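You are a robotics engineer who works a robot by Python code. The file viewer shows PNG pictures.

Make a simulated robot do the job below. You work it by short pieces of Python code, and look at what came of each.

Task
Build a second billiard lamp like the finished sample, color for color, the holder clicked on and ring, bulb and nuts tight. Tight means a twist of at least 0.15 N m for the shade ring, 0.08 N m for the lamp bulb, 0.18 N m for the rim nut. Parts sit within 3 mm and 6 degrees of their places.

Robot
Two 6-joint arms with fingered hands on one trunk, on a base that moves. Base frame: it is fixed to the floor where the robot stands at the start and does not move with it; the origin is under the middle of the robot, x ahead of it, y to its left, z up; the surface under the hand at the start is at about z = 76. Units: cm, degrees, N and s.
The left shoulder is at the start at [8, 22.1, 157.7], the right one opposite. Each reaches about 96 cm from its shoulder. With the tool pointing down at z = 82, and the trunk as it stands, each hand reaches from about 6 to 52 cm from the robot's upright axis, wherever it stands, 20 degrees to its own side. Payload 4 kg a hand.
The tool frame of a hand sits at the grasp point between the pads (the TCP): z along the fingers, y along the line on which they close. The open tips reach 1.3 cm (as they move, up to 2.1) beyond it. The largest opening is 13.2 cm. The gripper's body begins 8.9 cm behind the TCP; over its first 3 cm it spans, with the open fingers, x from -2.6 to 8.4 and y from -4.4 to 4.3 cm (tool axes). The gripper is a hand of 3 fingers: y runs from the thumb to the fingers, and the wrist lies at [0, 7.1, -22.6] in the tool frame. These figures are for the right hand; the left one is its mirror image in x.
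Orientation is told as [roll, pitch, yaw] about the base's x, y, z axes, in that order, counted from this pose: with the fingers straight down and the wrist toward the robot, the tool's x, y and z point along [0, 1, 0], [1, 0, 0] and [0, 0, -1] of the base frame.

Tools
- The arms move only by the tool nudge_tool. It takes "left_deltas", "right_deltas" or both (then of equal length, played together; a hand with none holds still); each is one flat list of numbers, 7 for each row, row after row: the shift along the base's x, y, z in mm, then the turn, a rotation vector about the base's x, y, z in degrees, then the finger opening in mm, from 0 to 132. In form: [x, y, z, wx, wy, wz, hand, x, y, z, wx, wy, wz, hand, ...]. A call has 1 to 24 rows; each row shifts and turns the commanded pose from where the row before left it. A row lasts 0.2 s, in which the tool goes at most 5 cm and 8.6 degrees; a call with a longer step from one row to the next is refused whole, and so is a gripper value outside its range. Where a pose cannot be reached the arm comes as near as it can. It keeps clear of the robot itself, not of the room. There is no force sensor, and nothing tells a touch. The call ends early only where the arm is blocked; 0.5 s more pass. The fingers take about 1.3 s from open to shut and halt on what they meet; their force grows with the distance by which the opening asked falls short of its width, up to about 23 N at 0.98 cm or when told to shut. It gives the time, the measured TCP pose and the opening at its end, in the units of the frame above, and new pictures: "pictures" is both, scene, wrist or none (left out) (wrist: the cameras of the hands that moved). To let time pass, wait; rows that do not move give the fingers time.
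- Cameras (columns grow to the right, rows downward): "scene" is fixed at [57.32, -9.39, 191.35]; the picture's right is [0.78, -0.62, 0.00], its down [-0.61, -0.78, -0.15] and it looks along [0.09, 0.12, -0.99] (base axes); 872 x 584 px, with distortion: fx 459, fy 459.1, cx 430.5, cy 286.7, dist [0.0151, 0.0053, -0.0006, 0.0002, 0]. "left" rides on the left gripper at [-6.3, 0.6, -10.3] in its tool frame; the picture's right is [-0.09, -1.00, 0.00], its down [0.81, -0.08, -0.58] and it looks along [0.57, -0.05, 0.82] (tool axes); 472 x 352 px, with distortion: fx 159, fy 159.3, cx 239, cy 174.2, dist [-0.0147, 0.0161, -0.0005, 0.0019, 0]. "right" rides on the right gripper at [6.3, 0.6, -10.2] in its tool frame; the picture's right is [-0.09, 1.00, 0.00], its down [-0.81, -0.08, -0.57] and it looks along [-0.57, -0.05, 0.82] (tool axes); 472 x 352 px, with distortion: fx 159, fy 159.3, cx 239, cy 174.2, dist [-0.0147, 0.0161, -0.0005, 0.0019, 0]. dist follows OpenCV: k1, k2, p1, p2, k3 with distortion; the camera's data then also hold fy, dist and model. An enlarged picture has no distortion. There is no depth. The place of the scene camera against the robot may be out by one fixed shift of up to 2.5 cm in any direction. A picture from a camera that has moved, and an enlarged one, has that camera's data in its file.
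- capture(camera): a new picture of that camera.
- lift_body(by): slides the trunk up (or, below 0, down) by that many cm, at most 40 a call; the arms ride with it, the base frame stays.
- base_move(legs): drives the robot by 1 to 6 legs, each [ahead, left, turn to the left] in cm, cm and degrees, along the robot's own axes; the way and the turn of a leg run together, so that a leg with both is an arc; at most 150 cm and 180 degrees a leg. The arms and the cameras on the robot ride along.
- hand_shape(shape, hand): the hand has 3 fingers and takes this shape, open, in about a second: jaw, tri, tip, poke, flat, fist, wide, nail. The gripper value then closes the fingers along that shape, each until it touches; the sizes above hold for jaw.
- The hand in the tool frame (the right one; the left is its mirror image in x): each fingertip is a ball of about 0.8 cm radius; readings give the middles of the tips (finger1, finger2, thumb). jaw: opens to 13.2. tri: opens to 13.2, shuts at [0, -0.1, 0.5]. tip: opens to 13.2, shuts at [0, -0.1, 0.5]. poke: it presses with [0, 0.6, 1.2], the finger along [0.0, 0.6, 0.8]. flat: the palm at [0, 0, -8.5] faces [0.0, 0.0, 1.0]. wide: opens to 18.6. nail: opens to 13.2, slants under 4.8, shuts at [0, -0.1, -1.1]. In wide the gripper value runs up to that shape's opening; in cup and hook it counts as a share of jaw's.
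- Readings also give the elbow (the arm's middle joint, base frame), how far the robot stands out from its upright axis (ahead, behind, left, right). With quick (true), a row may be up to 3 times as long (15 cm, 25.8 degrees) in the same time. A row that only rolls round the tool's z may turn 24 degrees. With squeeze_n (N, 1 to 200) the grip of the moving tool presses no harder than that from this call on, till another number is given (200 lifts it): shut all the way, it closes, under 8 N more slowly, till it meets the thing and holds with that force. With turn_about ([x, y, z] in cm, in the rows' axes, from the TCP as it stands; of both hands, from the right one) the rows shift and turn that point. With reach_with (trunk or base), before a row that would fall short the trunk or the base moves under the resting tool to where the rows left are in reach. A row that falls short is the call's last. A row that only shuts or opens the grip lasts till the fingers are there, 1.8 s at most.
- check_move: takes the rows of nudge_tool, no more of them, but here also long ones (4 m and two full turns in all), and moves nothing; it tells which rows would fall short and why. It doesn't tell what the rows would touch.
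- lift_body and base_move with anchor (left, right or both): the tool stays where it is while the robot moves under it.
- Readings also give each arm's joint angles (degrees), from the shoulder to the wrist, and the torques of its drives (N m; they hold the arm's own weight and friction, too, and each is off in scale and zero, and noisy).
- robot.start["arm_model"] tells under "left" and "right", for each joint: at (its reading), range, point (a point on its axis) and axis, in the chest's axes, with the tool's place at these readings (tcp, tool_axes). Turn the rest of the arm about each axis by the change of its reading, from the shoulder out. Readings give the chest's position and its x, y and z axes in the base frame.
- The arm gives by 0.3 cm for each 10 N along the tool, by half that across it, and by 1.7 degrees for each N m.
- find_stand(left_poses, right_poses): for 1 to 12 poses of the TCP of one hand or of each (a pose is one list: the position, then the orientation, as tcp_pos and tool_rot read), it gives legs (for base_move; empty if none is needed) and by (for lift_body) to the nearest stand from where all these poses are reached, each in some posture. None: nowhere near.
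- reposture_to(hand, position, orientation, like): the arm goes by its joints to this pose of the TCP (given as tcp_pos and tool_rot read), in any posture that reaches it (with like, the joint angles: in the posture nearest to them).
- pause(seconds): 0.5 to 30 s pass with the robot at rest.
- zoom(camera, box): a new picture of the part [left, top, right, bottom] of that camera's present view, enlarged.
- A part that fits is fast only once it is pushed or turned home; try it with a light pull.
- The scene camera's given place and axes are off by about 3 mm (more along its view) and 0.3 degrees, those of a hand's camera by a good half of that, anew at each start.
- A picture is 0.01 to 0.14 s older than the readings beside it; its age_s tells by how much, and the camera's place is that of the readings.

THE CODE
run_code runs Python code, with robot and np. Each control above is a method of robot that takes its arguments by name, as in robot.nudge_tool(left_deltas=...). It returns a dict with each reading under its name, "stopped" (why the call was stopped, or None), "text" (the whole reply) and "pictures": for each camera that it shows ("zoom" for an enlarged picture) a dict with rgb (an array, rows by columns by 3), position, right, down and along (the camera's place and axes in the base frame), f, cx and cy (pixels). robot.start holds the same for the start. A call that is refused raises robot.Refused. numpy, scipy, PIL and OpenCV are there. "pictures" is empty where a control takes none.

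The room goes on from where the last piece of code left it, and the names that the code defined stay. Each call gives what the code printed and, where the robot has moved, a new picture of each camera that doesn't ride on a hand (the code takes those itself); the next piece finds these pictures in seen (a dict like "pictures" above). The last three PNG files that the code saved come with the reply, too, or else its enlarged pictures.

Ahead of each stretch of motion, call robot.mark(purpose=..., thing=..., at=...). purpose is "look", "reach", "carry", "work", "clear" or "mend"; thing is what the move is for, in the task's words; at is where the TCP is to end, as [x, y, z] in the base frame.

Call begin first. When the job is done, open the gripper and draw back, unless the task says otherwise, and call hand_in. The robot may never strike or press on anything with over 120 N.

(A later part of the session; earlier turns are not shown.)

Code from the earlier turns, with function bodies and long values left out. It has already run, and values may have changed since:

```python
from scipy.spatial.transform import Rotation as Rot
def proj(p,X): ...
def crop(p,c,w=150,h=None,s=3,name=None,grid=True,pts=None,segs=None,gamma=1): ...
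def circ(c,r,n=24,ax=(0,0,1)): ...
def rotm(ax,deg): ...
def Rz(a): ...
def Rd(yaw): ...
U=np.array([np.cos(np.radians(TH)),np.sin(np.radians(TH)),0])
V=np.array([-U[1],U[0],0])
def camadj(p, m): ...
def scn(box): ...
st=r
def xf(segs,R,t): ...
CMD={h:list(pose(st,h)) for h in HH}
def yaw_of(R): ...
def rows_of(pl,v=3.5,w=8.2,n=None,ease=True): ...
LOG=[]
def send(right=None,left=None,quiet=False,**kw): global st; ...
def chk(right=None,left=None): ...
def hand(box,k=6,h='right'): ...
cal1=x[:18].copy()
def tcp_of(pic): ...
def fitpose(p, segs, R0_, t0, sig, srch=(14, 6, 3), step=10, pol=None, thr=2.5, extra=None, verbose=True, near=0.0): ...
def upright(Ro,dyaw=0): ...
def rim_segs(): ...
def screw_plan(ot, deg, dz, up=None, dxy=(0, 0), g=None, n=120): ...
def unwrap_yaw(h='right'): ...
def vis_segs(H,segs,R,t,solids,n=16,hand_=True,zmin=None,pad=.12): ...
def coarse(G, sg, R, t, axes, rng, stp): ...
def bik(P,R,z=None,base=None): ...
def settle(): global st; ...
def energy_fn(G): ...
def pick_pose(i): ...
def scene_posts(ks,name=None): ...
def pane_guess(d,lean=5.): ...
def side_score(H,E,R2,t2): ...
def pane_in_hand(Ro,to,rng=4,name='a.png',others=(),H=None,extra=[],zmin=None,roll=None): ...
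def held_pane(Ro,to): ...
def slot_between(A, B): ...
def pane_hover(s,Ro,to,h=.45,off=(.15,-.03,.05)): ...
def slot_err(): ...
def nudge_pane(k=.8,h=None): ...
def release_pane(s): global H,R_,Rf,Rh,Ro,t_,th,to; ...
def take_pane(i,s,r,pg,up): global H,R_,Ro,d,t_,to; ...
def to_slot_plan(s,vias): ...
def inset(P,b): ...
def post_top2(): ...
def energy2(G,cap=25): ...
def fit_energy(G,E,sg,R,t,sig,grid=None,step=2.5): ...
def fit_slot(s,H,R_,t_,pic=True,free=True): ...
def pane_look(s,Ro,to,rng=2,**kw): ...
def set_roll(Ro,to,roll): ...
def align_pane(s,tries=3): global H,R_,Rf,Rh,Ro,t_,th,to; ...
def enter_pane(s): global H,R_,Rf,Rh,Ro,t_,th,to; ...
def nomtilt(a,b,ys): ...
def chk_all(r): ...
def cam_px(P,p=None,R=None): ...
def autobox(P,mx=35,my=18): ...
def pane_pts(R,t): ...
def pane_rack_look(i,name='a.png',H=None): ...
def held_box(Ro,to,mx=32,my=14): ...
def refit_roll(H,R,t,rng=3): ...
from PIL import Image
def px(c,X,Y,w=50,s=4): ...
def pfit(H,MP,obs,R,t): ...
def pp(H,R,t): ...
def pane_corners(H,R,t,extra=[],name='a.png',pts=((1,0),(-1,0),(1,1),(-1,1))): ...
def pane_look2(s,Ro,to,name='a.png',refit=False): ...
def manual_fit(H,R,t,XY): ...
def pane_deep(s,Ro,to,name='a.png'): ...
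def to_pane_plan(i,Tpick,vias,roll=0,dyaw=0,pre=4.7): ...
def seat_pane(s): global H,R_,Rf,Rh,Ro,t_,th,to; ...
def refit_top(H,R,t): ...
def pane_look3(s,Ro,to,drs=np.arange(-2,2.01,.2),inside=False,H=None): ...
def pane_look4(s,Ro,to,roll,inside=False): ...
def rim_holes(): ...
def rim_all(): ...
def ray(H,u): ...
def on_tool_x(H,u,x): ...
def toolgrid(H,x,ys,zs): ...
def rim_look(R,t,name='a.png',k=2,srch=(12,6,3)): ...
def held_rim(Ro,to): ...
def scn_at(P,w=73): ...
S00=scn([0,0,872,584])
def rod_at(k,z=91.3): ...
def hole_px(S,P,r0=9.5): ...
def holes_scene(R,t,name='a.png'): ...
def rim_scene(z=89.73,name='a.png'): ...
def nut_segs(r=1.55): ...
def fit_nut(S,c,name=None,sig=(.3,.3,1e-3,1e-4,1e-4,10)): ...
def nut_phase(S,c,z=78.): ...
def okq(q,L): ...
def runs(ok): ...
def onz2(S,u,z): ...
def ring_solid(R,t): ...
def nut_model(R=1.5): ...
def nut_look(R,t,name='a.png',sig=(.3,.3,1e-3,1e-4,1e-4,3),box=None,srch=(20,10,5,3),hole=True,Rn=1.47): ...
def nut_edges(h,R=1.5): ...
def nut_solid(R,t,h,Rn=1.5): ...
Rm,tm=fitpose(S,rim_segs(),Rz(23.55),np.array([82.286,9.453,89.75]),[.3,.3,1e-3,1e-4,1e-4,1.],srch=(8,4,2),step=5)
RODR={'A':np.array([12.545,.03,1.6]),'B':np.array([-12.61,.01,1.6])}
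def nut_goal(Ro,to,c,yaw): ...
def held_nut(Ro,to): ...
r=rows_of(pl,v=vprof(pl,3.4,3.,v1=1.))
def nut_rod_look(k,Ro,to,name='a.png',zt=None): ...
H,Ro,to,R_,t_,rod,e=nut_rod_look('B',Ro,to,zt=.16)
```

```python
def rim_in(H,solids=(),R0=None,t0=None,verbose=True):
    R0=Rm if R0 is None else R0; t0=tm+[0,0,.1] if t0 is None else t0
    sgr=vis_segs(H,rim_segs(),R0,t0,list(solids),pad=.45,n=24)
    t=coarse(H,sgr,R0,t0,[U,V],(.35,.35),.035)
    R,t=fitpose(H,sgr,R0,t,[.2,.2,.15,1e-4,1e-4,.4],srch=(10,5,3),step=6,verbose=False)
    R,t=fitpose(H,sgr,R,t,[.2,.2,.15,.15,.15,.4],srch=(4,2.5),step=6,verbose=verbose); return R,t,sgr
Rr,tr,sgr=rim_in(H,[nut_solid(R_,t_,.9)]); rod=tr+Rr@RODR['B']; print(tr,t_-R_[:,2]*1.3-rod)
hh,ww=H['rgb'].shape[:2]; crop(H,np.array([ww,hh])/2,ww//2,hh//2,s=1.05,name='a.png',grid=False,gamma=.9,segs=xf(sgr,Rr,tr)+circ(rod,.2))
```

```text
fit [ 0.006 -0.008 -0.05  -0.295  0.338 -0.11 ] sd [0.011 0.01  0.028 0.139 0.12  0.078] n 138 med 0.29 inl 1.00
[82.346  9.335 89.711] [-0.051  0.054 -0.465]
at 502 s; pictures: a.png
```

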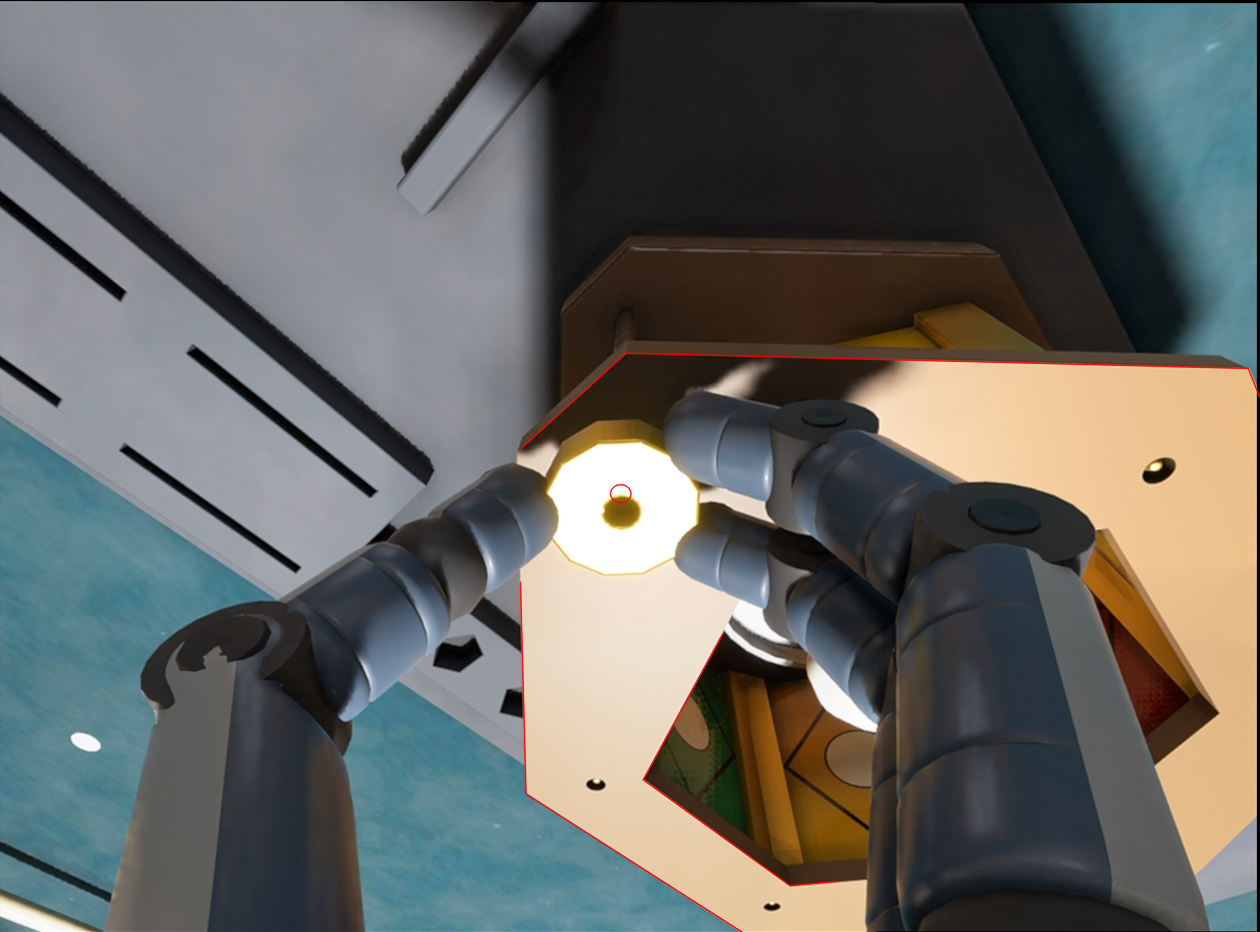

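```python
def nut_rod_look(k,Ro,to,name='a.png',zt=None,xt=None):
    H=hand([60,20,430,290],k=3); p_,Rt=tcp_of(camadj(H,-cal1[12:18]))
    Hn=hand([185,120,300,215],k=6); p2,R2=tcp_of(camadj(Hn,-cal1[12:18])); R,t=R2@Ro,p2+R2@to
    sg=vis_segs(Hn,nut_model(1.47)+circ([0,0,0],.35,12),R,t,[],n=4,pad=.1)
    R,t=fitpose(Hn,sg,R,t,(.3,.3,.3,1e-4,1e-4,5),srch=(12,6,3),step=3,verbose=False); Ro,tf=R2.T@R,R2.T@(t-p2)
    o=R2.T@(np.array(Hn['position'])-p2)
    to=o+(tf-o)*((zt-o[2])/(tf[2]-o[2]) if zt is not None else ((xt or 0)-o[0])/(tf[0]-o[0])); R,t=Rt@Ro,p_+Rt@to
    Rr,tr,sgr=rim_in(H,[nut_solid(R,t,.9)],verbose=False)
    rod=tr+Rr@RODR[k]; e=t-R[:,2]*1.3-rod
    print('nut in tool',to,'yaw in tool %.1f'%(np.degrees(np.arctan2(Ro[1,0],Ro[0,0]))%30),'| rim',tr,Rot.from_matrix(Rr@Rm.T).as_rotvec(degrees=True),'| nut foot - rod tip',e,'top above rim %.2f'%(e[2]+2.9))
    c=proj(Hn,t[None])[0]
    a=crop(H,proj(H,t[None])[0],260,200,s=1.5,grid=False,gamma=.9,segs=xf(sgr,Rr,tr)+circ(rod,.2))
    b=crop(Hn,c-[0,15],130,150,s=2,grid=False,gamma=1,segs=xf(nut_model(1.47),R,t))
    n=min(len(a),len(b)); Image.fromarray(np.hstack([a[:n],b[:n]])).save(name)
    return H,Ro,to,R,t,rod,e
send([[.2,-.2,-2.5,0,0,0,0],[0,0,-2,0,0,0,0]])
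print(st['right_fingertips'])
H,Ro,to,R_,t_,rod,e=nut_rod_look('B',Ro,to)
```

```text
t 502.9 right [70.65  4.21 91.93] [0.1, 2.1, 75.9] w 2.41 | dev [-0.001  0.314  0.362] [ 0.101  0.08  -0.093] | trunk 158.59 q [  17.     3.1   81.5  -20.2  -46.3 -149. ] tq [-1.87 10.4   7.45  0.41  0.37  0.17]
[[1.23, 1.89, 0.53], [-1.18, 1.82, 0.49], [0.04, -1.77, 0.34]]
nut in tool [0.    0.203 0.155] yaw in tool 17.8 | rim [82.295  9.476 89.792] [-0.116  0.024  0.086] | nut foot - rod tip [-0.035  0.077 -0.842] top above rim 2.06
at 503 s; pictures: scene, a.png
```

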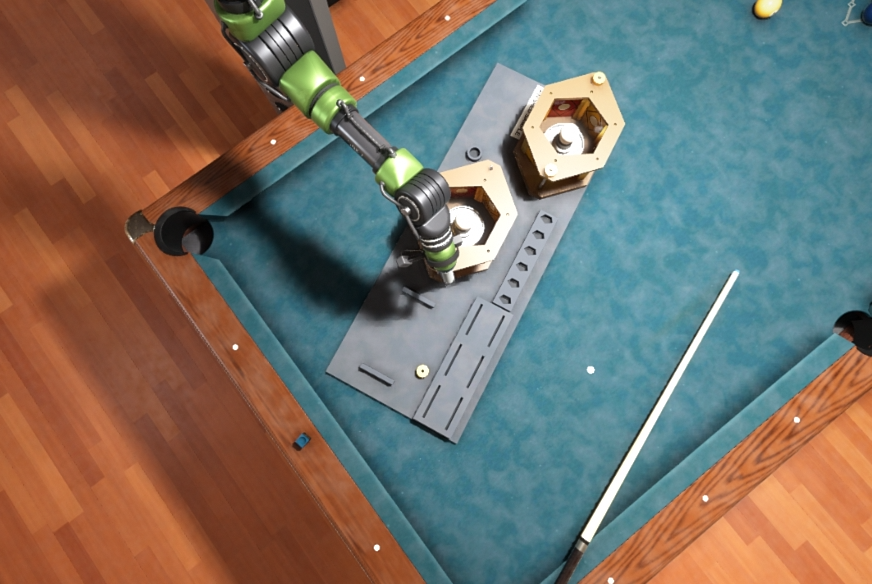

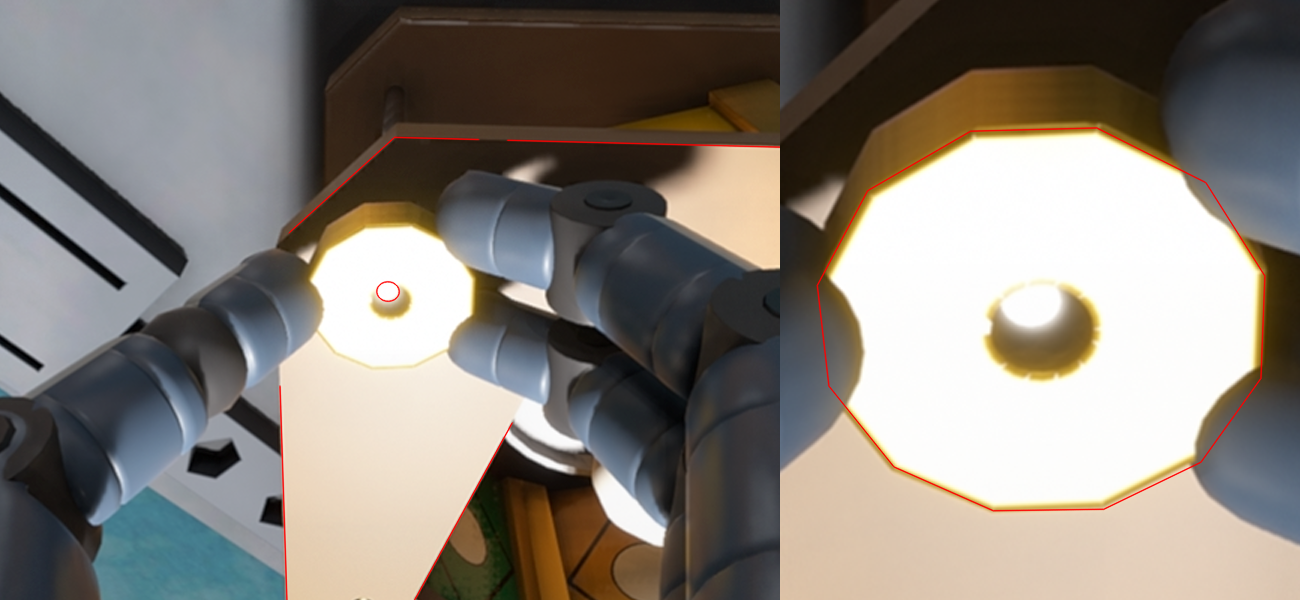

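```python
send([[.2,-.4,-2,0,0,0,0],[0,0,-1.5,0,0,0,0]])
print(st['right_fingertips'])
H,Ro,to,R_,t_,rod,e=nut_rod_look('B',Ro,to)
```

```text
t 503.6 right [70.64  4.22 91.75] [0.1, 2.0, 75.9] w 2.41 | dev [-0.031  0.364  0.532] [ 0.198  0.055 -0.093] | trunk 158.59 q [  17.     3.3   80.7  -20.2  -45.8 -148.9] tq [-2.63  9.47  6.7   0.49  0.3   0.26]
[[1.18, 1.76, 0.57], [-1.24, 1.82, 0.4], [0.04, -1.77, 0.34]]
nut in tool [0.    0.165 0.164] yaw in tool 18.0 | rim [82.314  9.504 89.71 ] [-0.049  0.085  0.135] | nut foot - rod tip [-0.079  0.013 -1.125] top above rim 1.78
at 504 s; pictures: scene, a.png
```

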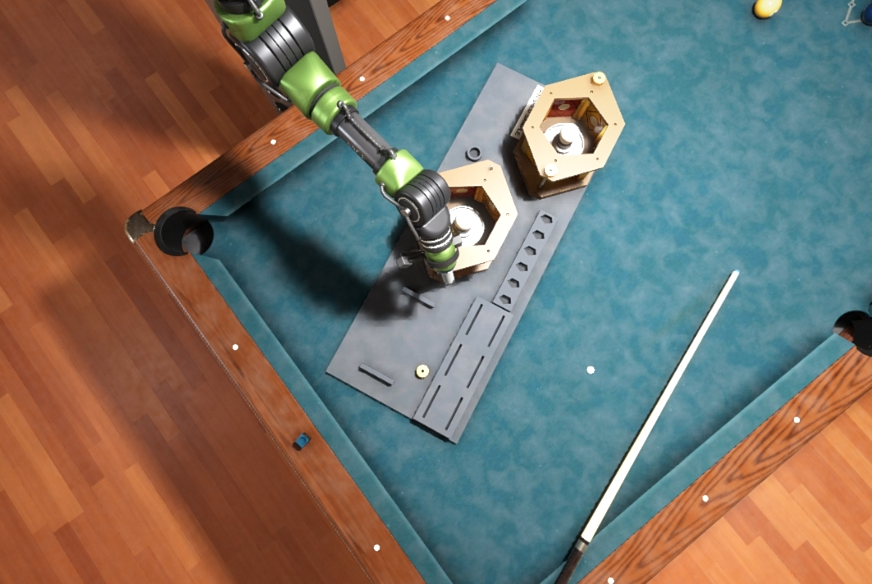

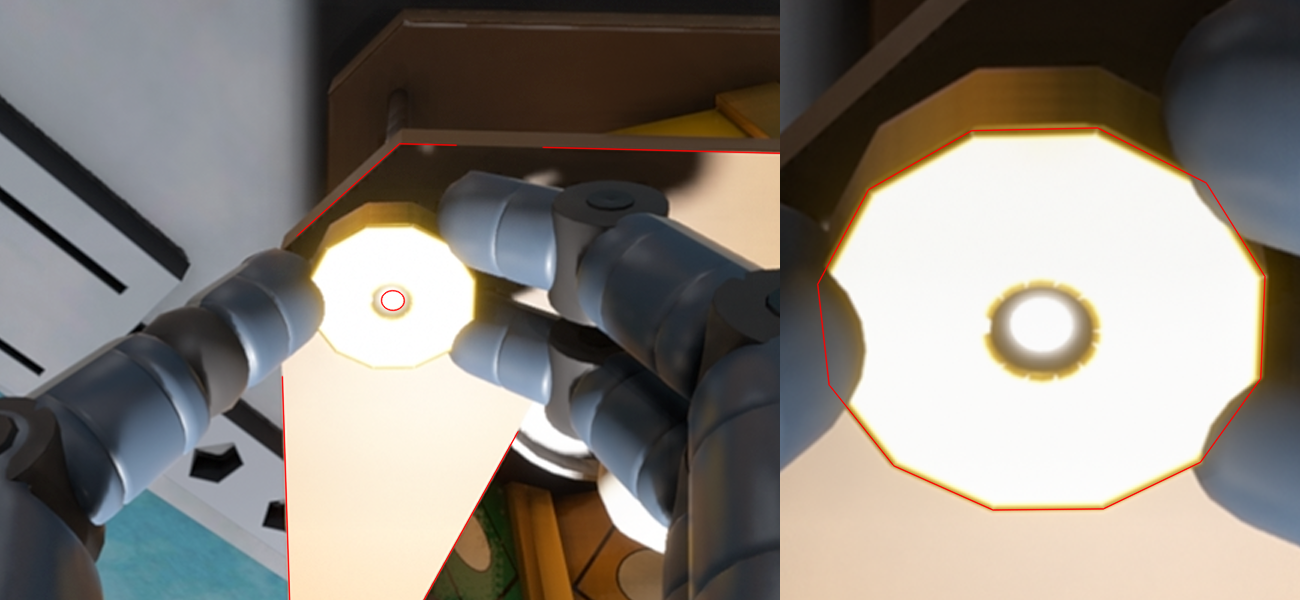

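```python
def stroke_plan(ot,y0,y1,dz,level=True,w=14.5,dxy=(0,0),g=0):
    R0=CMD['right'][1]; up=Rd(y0)@R0.T if level else None
    pl=screw_plan(np.array(ot,float),y1-y0,dz,up=up,dxy=dxy,g=g)
    q,L=bik(pl['P'],np.array(pl['R'])); print('q min',q.min(0).round(1),'max',q.max(0).round(1),'L',L.max().round(1))
    r=rows_of(pl,w=w); print(len(r),np.linalg.norm(r[:,3:6],axis=1).max().round(1),np.linalg.norm(r[:,:3],axis=1).max().round(2)); chk(r); return r
print(yaw_of(CMD['right'][1]),CMD['right'][0])
r=stroke_plan([0,.17,.5],76,-250,-.25,w=15.2); print(np.round(r[:4],2))
```

```text
75.9923758500707 [70.671  3.856 91.218]
q min [  11.8    3.8   38.8  -40.6 -110.6 -148.5] max [ 28.6  31.9  79.6  40.8 -45.1 154.2] L 70.2
23 15.0 0.46
every row is in reach
[[ -0.23   0.02  -0.08   0.57  -0.19  -8.22   0.  ]
 [ -0.41   0.13  -0.15   0.95  -0.54 -14.95   0.  ]
 [ -0.34   0.28  -0.13   0.35  -0.35 -14.97   0.  ]
 [ -0.22   0.38  -0.11  -0.     0.   -14.99   0.  ]]
at 504 s; pictures: scene
```

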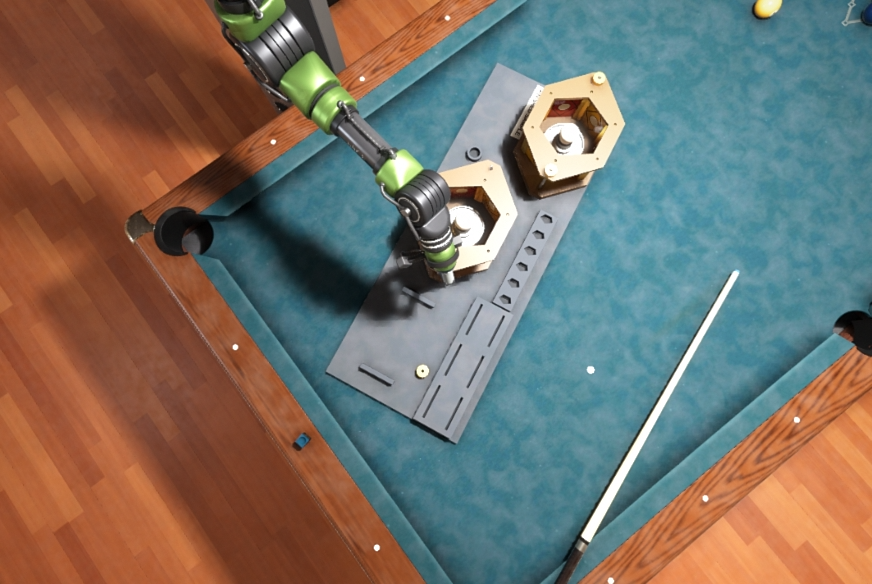

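```python
robot.mark(purpose='work',thing='rim nut',at=[float(x) for x in rod_at('B',91.3)])
send(r); print(st['right_fingertips'])
H,Ro,to,R_,t_,rod,e=nut_rod_look('B',Ro,to); print(Ro[:,2])
```

```text
t 508.8 right [70.78  4.2  91.44] [0.1, 0.0, 110.0] w 2.57 | dev [0.014 0.358 0.478] [-0.034  0.094  0.   ] | trunk 158.58 q [ 23.2   4.4  79.6  16.4 -46.4 154.2] tq [-1.67  7.49  5.69  0.29 -0.29  0.13]
[[1.2, 1.88, 0.4], [-1.24, 1.82, 0.4], [-0.03, -1.8, 0.23]]
nut in tool [0.    0.202 0.063] yaw in tool 16.7 | rim [82.365  9.463 89.681] [-0.204 -0.089  0.063] | nut foot - rod tip [-0.132 -0.001 -1.172] top above rim 1.73
[ 0.    -0.038 -0.999]
at 509 s; pictures: scene, a.png
```

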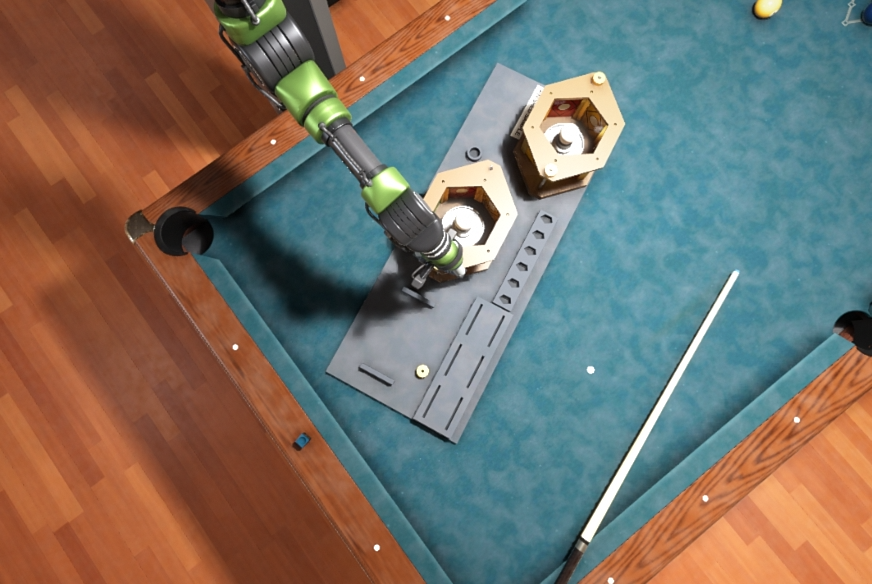

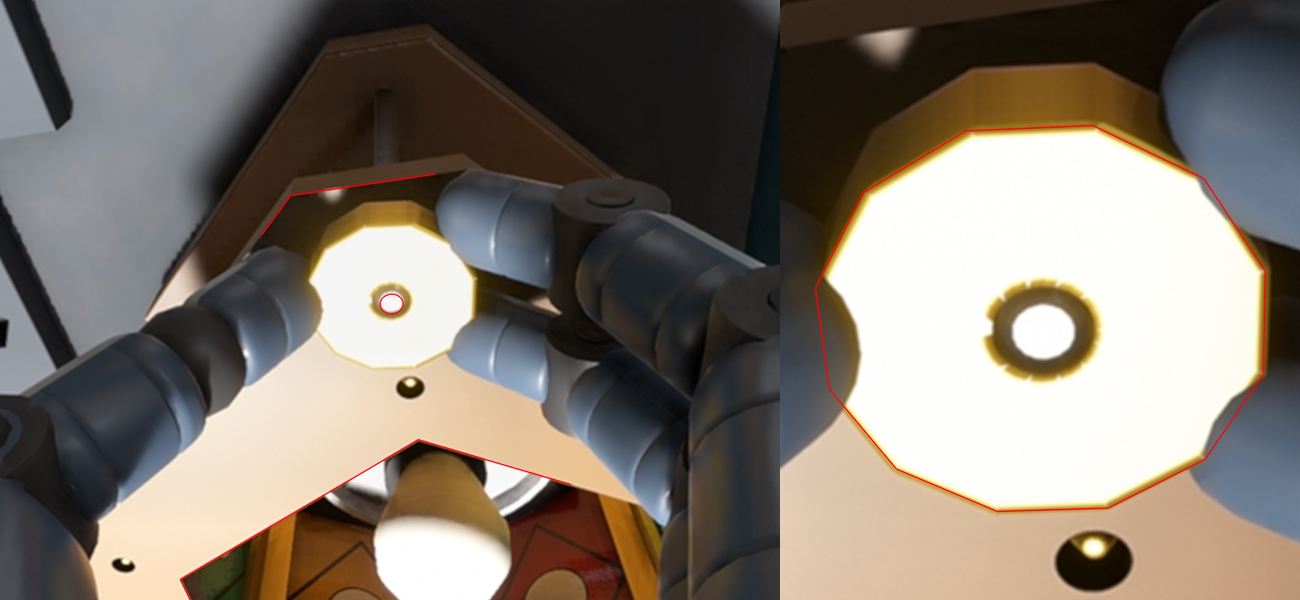

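```python
ims=[]; SS={}
for nm,u in(('near',(551,170)),('far',(598,78))):
    P=onz2(S00,u,91.1); S=scn_at(P); 
    R,t=fitpose(S,nut_model(1.46),Rz(0),P,(.5,.5,1e-3,1e-4,1e-4,1e-3),srch=(14,8,4),step=2,verbose=False); rad,c,ph,amp=nut_phase(S,t,91.1); t=np.r_[c,91.1]; print(nm,t,rad,ph); SS[nm]=(S,t)
    sg=xf(nut_model(1.47),Rz(ph),t)+circ(t,.38); 
    ims.append(np.vstack([crop(S,proj(S,t[None])[0],50,50,s=5,grid=False,gamma=1.5),crop(S,proj(S,t[None])[0],50,50,s=5,grid=False,gamma=1.5,segs=sg+circ(t+[0,0,.4],.2))]))
Image.fromarray(np.hstack(ims)).save('a.png')
```

```text
near [103.803   5.505  91.1  ] 1.4351040877902057 23.530752382878468
far [126.917  15.585  91.1  ] 1.4400712776556108 23.722377966247606
at 509 s; pictures: a.png
```

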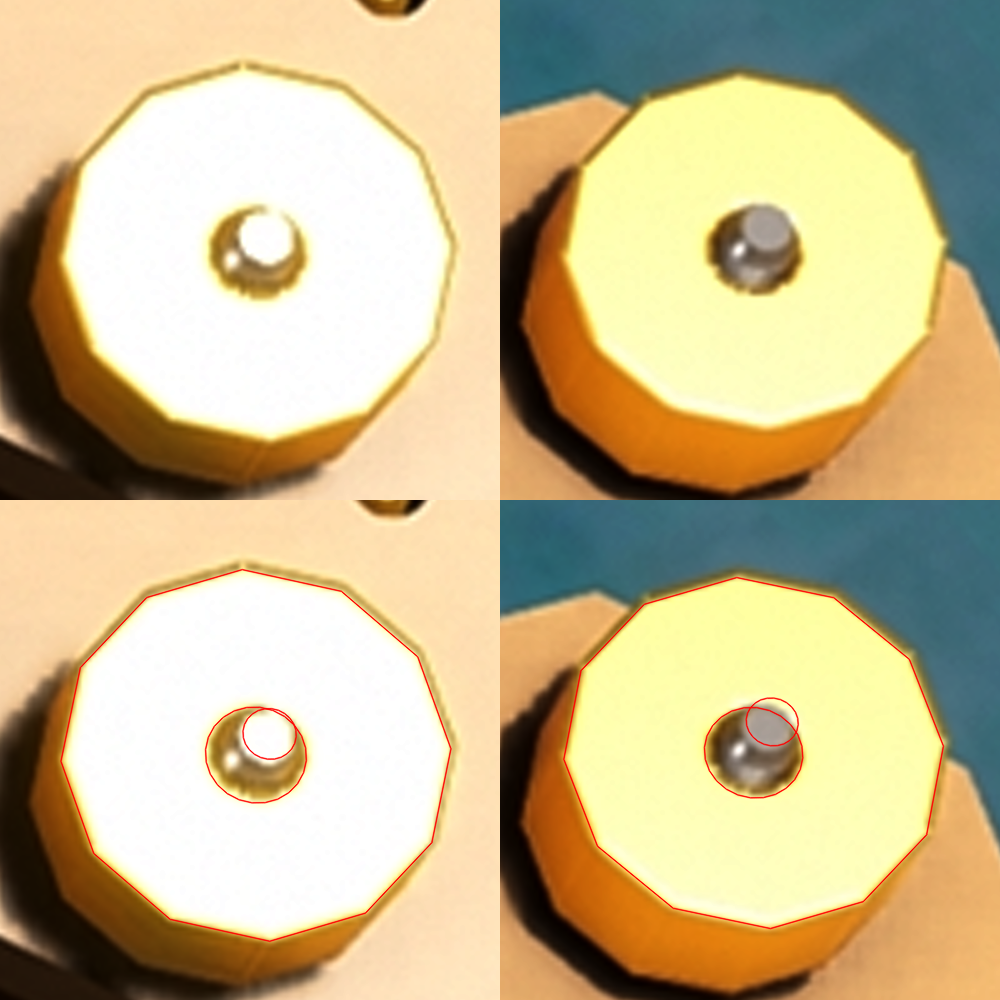

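```python
OT=np.array([0,.2,.5]); print(unwrap_yaw(),CMD['right'][0],(CMD['right'][0]+CMD['right'][1]@OT))
NC=(CMD['right'][0]+CMD['right'][1]@OT)[:2].copy()
def back_plan(y0,y1,z1,c,gopen=41,up=.25,w=21.):
    p0,R0_=CMD['right']; tot=y1-y0; e0=Rot.from_matrix(R0_@Rd(y0).T).as_rotvec()
    m=int(np.ceil((tot-19)/w)); ys=np.r_[0,0,7+(tot-19)*np.arange(m+1)/m,tot-4,tot]
    zt=max(p0[2],z1)+up; zs=np.r_[p0[2],p0[2]+.05,np.minimum(zt,p0[2]+.15+.1*np.arange(m+1)),z1+.1,z1]; zs[-4]=min(zs[-4],z1+.25); zs[-3]=min(zs[-3],z1+.18)
    c0=(p0+R0_@OT)[:2]; P=[];Rs=[]
    for yy,zz in zip(ys,zs):
        t=yy/tot; R=Rot.from_rotvec(e0*(1-t)).as_matrix()@Rd(y0+yy); Rs.append(R); P.append(np.r_[c0+(c[:2]-c0)*t-(R@OT)[:2],zz])
    q,L=bik(np.array(P),np.array(Rs)); print('q6 min %.1f L %.1f'%(q[:,4].min(),L.max()))
    Rk=Rot.from_matrix(np.array(Rs)); r=np.c_[np.diff(np.array(P),axis=0)*10,(Rk[1:]*Rk[:-1].inv()).as_rotvec(degrees=True),np.full(len(P)-1,gopen)]; chk(r); return r
r=back_plan(-250,80,91.15,NC); print(len(r))
send(r)
def nut_free(k,name='a.png'):
    # nut on its rod: pose from the rim in the hand camera; height from the rod tip's offset in the bore
    H=hand([60,20,430,290],k=3); Hn=hand([185,115,300,215],k=6); p2,R2=tcp_of(camadj(Hn,-cal1[12:18]))
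    t=p2+R2@[0,.2,.15]; best=None
    t=coarse(Hn,nut_model(1.45),Rz(0),t,[R2[:,0],R2[:,1]],(.4,.4),.04)
    Rr,tr,sgr=rim_in(H,[nut_solid(Rz(0),t,.9)],verbose=False); rod=tr+Rr@RODR[k]
    rad,c,ph,amp=nut_phase(Hn,t,t[2]); t=np.r_[c,t[2]]; R=Rz(ph)
    sg=vis_segs(Hn,nut_model(1.47)+circ([0,0,0],.35,12),R,t,[],n=4,pad=.1); R,t=fitpose(Hn,sg,R,t,(.3,.3,1e-3,1e-4,1e-4,8),srch=(8,5,3),step=3,verbose=False)
    u=proj(Hn,t[None])[0]; g=Hn['rgb'].astype(float).min(2); Y,X=np.mgrid[:g.shape[0],:g.shape[1]]
    t=onz2(Hn,u,rod[2]-PROT)
    print('nut in tool',R2.T@(t-p2),'rod tip in tool',R2.T@(rod-p2),'phase',round(np.degrees(np.arctan2(R[1,0],R[0,0]))%30,1),'in tool %.1f'%(np.degrees(np.arctan2((R2.T@R)[1,0],(R2.T@R)[0,0]))%30),'rim',tr)
    a=crop(H,proj(H,t[None])[0],260,200,s=1.5,grid=False,gamma=.9,segs=xf(sgr,Rr,tr))
    b=crop(Hn,u-[0,15],130,150,s=2,grid=False,gamma=1.3,segs=xf(nut_model(1.47),R,t)); cc=crop(Hn,u,50,50,s=6,grid=False,gamma=1.3,segs=circ(t,.38)+circ(t,.2)+circ(t+[0,0,.29],.2))
    n=min(len(a),len(b)); Image.fromarray(np.hstack([a[:n,:480],b[:n],cc[:n]]) if 0 else np.hstack([b[:n],cc[:n]])).save(name); return Hn,R,t,R2.T@(t-p2)
PROT=.02; Hn,R_,t_,tt=nut_free('B')
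```

```text
-249.99728798655926 [70.766  3.842 90.962] [70.697  4.03  90.462]
q6 min -111.5 L 69.9
every row is in reach
19
t 514.0 right [70.75  4.06 91.5 ] [0.1, 0.0, 80.0] w 4.21 | dev [0.087 0.227 0.35 ] [ 0.017  0.098 -0.   ] | trunk 158.58 q [  18.     4.3   79.9  -14.9  -46.2 -156.6] tq [-0.92 10.39  8.17  0.27  0.35  0.06]
nut in tool [-0.003  0.162  0.205] rod tip in tool [-0.018  0.194  0.185] phase 2.2 in tool 17.7 rim [82.264  9.405 89.783]
at 514 s; pictures: scene, a.png
```

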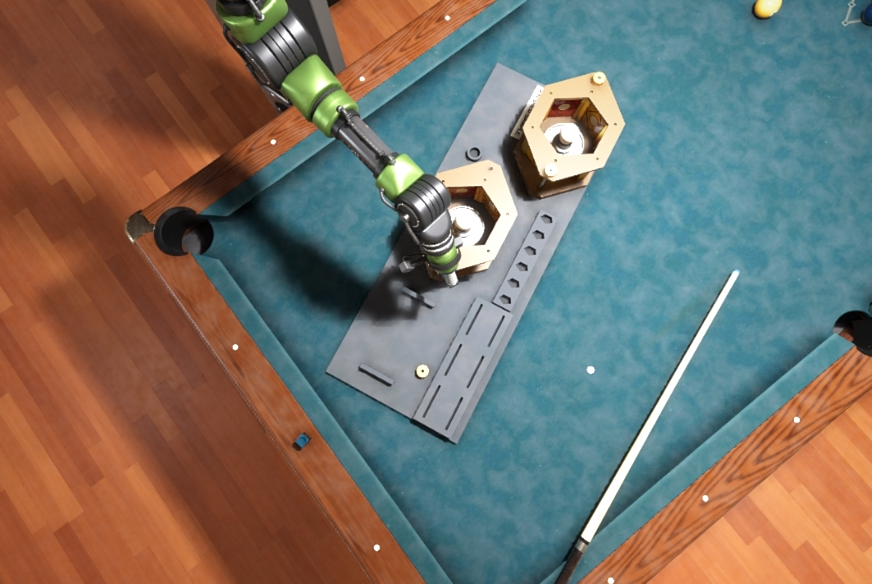

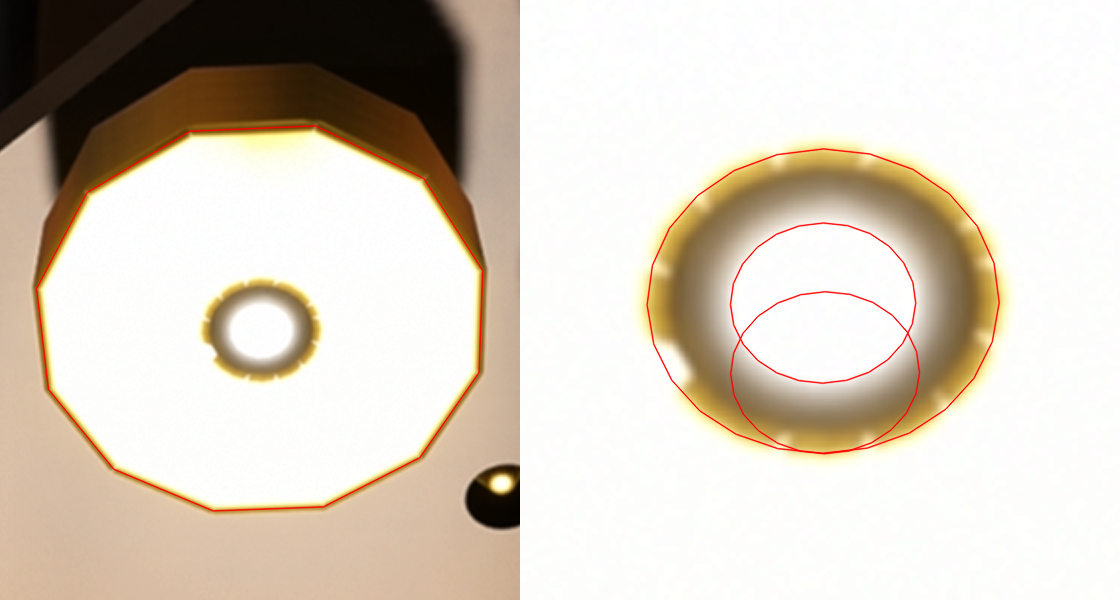

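```python
def close_stroke(y0,y1,dz,sq=10,w=15.8):
    r=stroke_plan(OT,y0,y1,dz,w=w,level=False,g=0)
    rows=np.r_[[[0,0,0,0,0,0,0]],r]; assert len(rows)<=24,len(rows)
    send(rows,squeeze_n=sq); print(st['right_fingertips'])
close_stroke(80,-250,-.17)
def tip_look(name='a.png',z=.15):
    Hn=hand([185,115,300,215],k=6); p2,R2=tcp_of(camadj(Hn,-cal1[12:18])); t=p2+R2@[0,.2,z]; R=R2@rotm((1,0,0),180)@Rz(-16.)
    R=upright(R); sg=vis_segs(Hn,nut_model(1.46),R,t,[],n=4,pad=.1)
    best=None; E=energy_fn(Hn)
    R,t=fitpose(Hn,sg,R,t,(.3,.3,1e-3,1e-4,1e-4,10),srch=(16,8,5,3),step=3,verbose=False); u=proj(Hn,t[None])[0]
    Ro=R2.T@R; print('nut in tool',R2.T@(t-p2),'phase in tool %.1f'%(np.degrees(np.arctan2(Ro[1,0],Ro[0,0]))%30),'world %.1f'%(np.degrees(np.arctan2(R[1,0],R[0,0]))%30))
    b=crop(Hn,u-[0,15],170,150,s=2,grid=False,gamma=1.3,segs=xf(nut_model(1.47),R,t)); cc=crop(Hn,u,50,50,s=6,grid=False,gamma=1.5,segs=circ(t,.38)+circ(t,.2)+circ(t+[0,0,.29],.2))
    Image.fromarray(np.hstack([b,cc])).save(name); return Hn,R,t
Hn,R_,t_=tip_look()
```

```text
q min [  11.8    4.7   39.1  -40.6 -110.7 -156.4] max [ 28.6  31.7  78.8  40.8 -45.7 154.2] L 70.1
23 15.2 0.53
every row is in reach
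t 520.1 right [70.77  4.14 91.29] [-0.2, -0.1, 109.8] w 2.2 | dev [0.004 0.298 0.31 ] [ 0.162 -0.154 -0.2  ] | trunk 158.59 q [ 23.2   4.6  79.2  16.4 -46.4 154.5] tq [-1.7   9.94  7.59  0.3   0.5   0.08]
[[1.23, 1.79, 0.53], [-1.17, 1.89, 0.45], [-0.01, -1.81, 0.36]]
nut in tool [-0.029  0.161  0.15 ] phase in tool 10.1 world 9.6
at 520 s; pictures: scene, a.png
```

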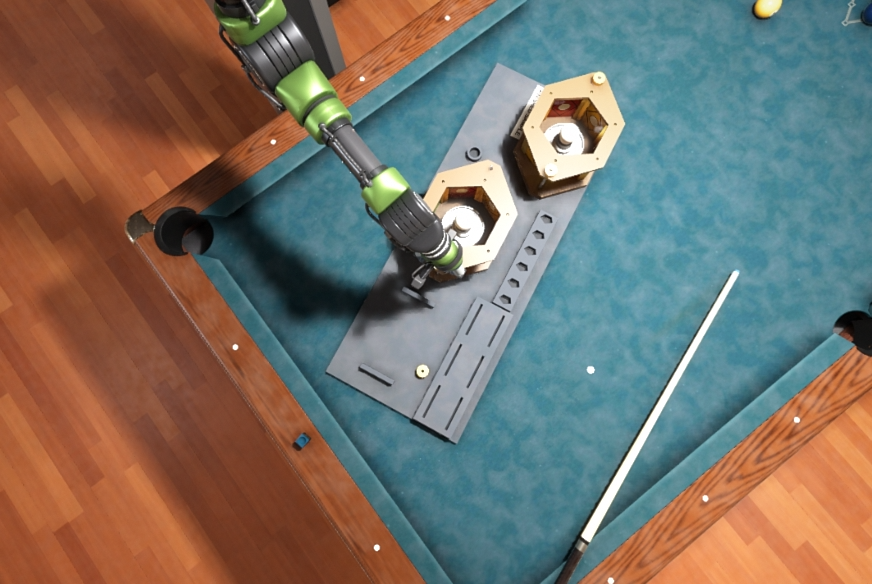

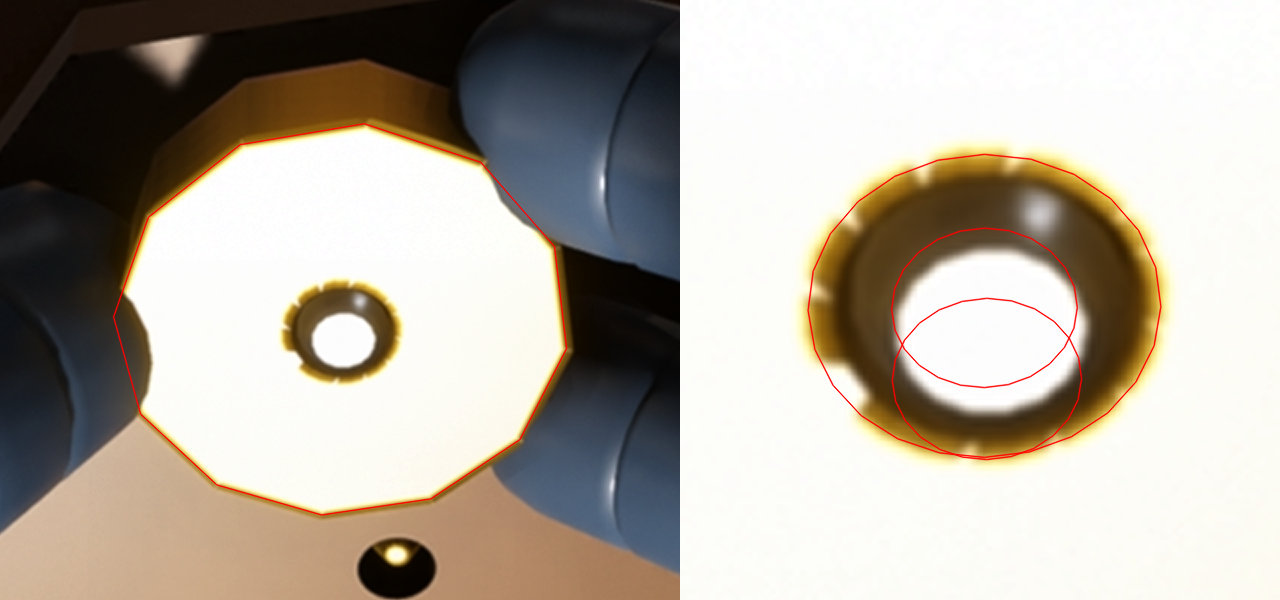

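```python
r=back_plan(-250,82,91.02,NC); send(r)
close_stroke(82,-252,-.13)
Hn,R_,t_=tip_look()
```

```text
q6 min -111.1 L 69.9
every row is in reach
t 525.4 right [70.71  4.22 91.3 ] [0.1, -0.1, 82.0] w 4.29 | dev [0.04  0.388 0.28 ] [0.113 0.085 0.   ] | trunk 158.58 q [  18.4    4.2   79.6  -12.8  -45.3 -159.9] tq [-1.1  10.99  8.04  0.26  0.3   0.08]
q min [  11.8    4.7   38.6  -40.6 -110.4 -159.5] max [ 28.6  31.9  78.7  40.8 -44.9 157.3] L 70.2
23 15.4 0.54
every row is in reach
t 532.0 right [70.74  4.23 91.14] [0.0, -0.3, 108.1] w 2.39 | dev [-0.019  0.39   0.25 ] [0.285 0.093 0.1  ] | trunk 158.57 q [ 22.8   4.7  78.9  14.5 -45.8 157.2] tq [-2.81  9.2   6.7   0.95  0.4   0.29]
[[1.15, 1.76, 0.46], [-1.29, 1.83, 0.55], [-0.04, -1.92, 0.32]]
nut in tool [-0.097  0.153  0.15 ] phase in tool 5.2 world 12.9
at 532 s; pictures: scene, a.png
```

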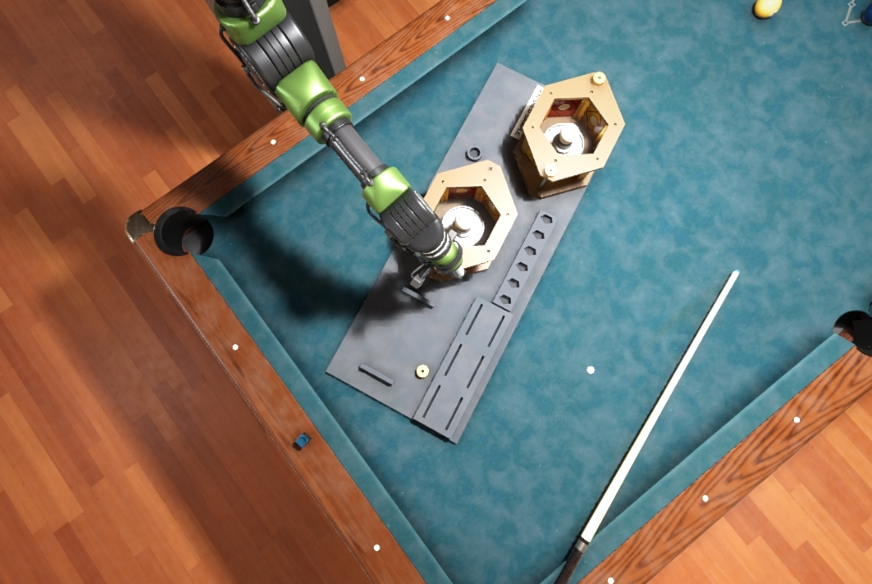

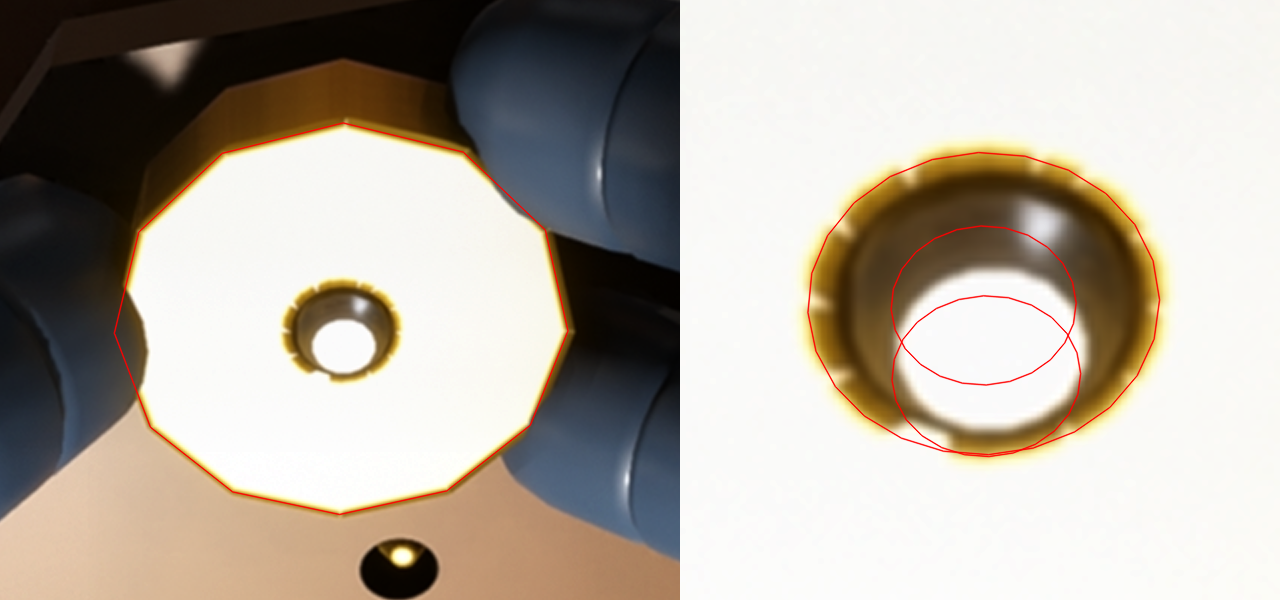

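```python
r=back_plan(-252,82,90.99,NC); send(r)
close_stroke(82,-250,-.1)
Hn,R_,t_=tip_look()
```

```text
q6 min -111.1 L 69.9
every row is in reach
t 537.4 right [70.62  4.51 91.29] [0.3, -0.7, 82.1] w 4.37 | dev [-0.05   0.678  0.3  ] [0.735 0.2   0.102] | trunk 158.59 q [  18.4    4.3   79.4  -12.8  -46.  -160. ] tq [ 0.52 14.82  9.04 -0.58  2.66 -0.14]
q min [  11.8    4.7   38.5  -40.6 -110.3 -159.5] max [ 28.6  31.9  78.6  40.8 -44.8 154.1] L 70.2
23 15.3 0.53
every row is in reach
t 545.0 right [70.1   4.3  91.46] [-0.1, -0.3, 110.2] w 0.54 | dev [-0.666  0.458  0.57 ] [0.316 0.009 0.2  ] | trunk 158.64 q [ 23.8   4.8  79.   16.9 -47.  153.1] tq [-8.67  9.65  5.54  3.81  0.15  1.66]
[[1.23, 1.61, 0.43], [-1.28, 2.2, 0.59], [0.11, 1.1, -0.3]]
nut in tool [ 0.23  -1.184  0.144] phase in tool 8.1 world 12.2
at 545 s; pictures: scene, a.png
```

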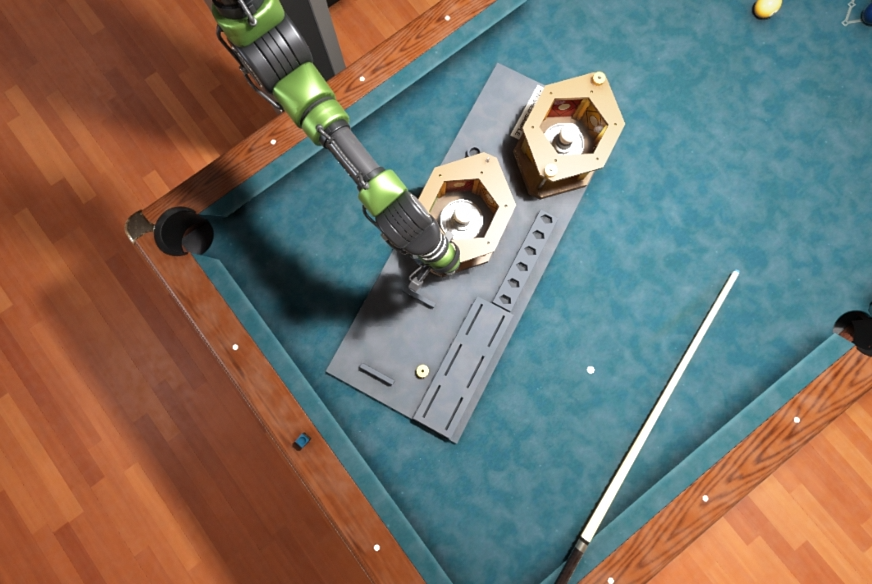

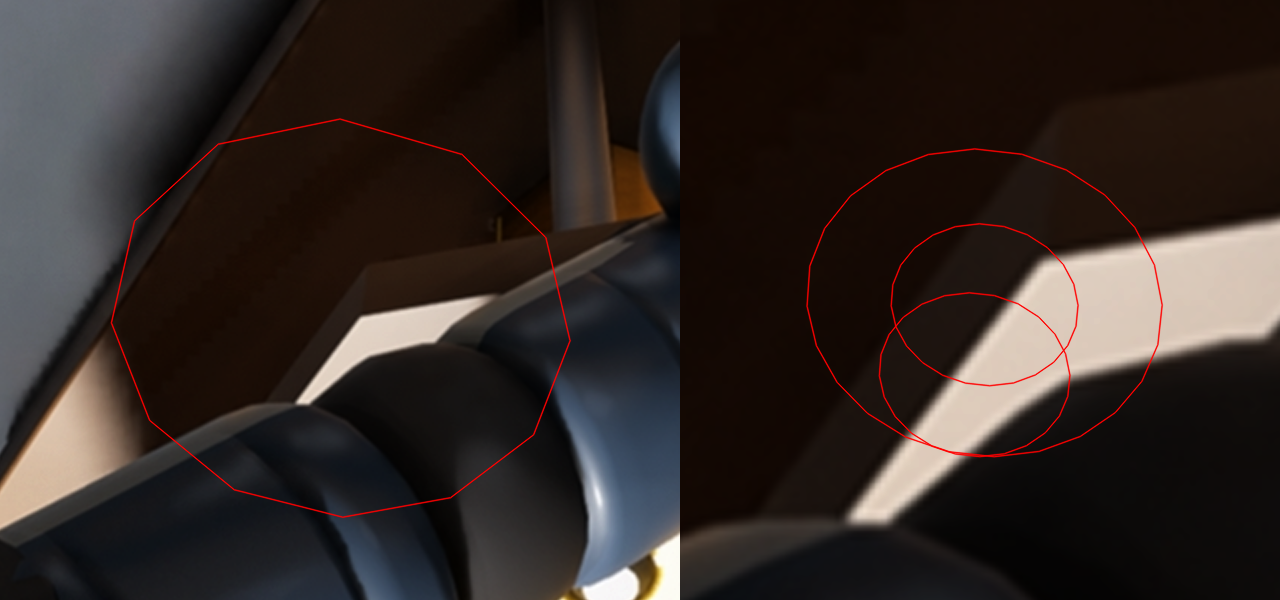

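```python
H=hand([0,0,472,352],k=2.5); Image.fromarray(H['rgb']).save('a.png')
S=scn([385,135,545,300]); Image.fromarray(S['rgb']).save('b.png')
print(st['text'])
for r_,c in LOG[-3:]: print(r_['right_fingertips'],r_['right_width'],r_['stopped'])
```

```text
clock: 545.0
left_tcp_pos: [165.47, 14.47, 138.66]
left_tool_rot: [0.1, -67.5, -43.5]
left_width: 5.96
left_shape: jaw
left_fingertips: [[-1.17, 3.86, 0.48], [1.16, 3.82, 0.48], [0.02, -3.87, 0.39]]
left_joint angles: [21.9, 51.1, 0.0, 72.6, 0.0, -96.1, 0.1]
left_joint torques: [1.31, 23.12, 0.43, 5.99, -0.28, 0.84, 0.14]
left_elbow: [130.06, 48.04, 138.17]
right_tcp_pos: [70.1, 4.3, 91.46]
right_tool_rot: [-0.1, -0.3, 110.2]
right_width: 0.54
right_shape: jaw
right_fingertips: [[1.23, 1.61, 0.43], [-1.28, 2.2, 0.59], [0.11, 1.1, -0.3]]
right_joint angles: [23.8, 4.8, 0.0, 79.0, 16.9, -47.0, 153.1]
right_joint torques: [-8.67, 9.65, -0.12, 5.54, 3.81, 0.15, 1.66]
right_elbow: [67.07, 44.48, 121.47]
right joints allow a turn about the tool's z of: [10.0, -340.0]
trunk travel left (down, up): [-83.9, 0.1]
robot x, y, heading: [83.76, 67.89, -65.6]
stands out: [86.1, 29.0, 54.8, 48.0]
chest position: [83.79, 67.73, 158.64]
chest axes: [[0.4172, -0.9088, -0.0007], [0.9088, 0.4172, 0.0013], [-0.0008, -0.0012, 1.0]]
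[[1.15, 1.76, 0.46], [-1.29, 1.83, 0.55], [-0.04, -1.92, 0.32]] 2.39 None
[[1.21, 3.32, 0.64], [-1.21, 2.96, 0.55], [0.02, -2.95, 0.37]] 4.37 None
[[1.23, 1.61, 0.43], [-1.28, 2.2, 0.59], [0.11, 1.1, -0.3]] 0.54 None
at 545 s; pictures: a.png, b.png
```

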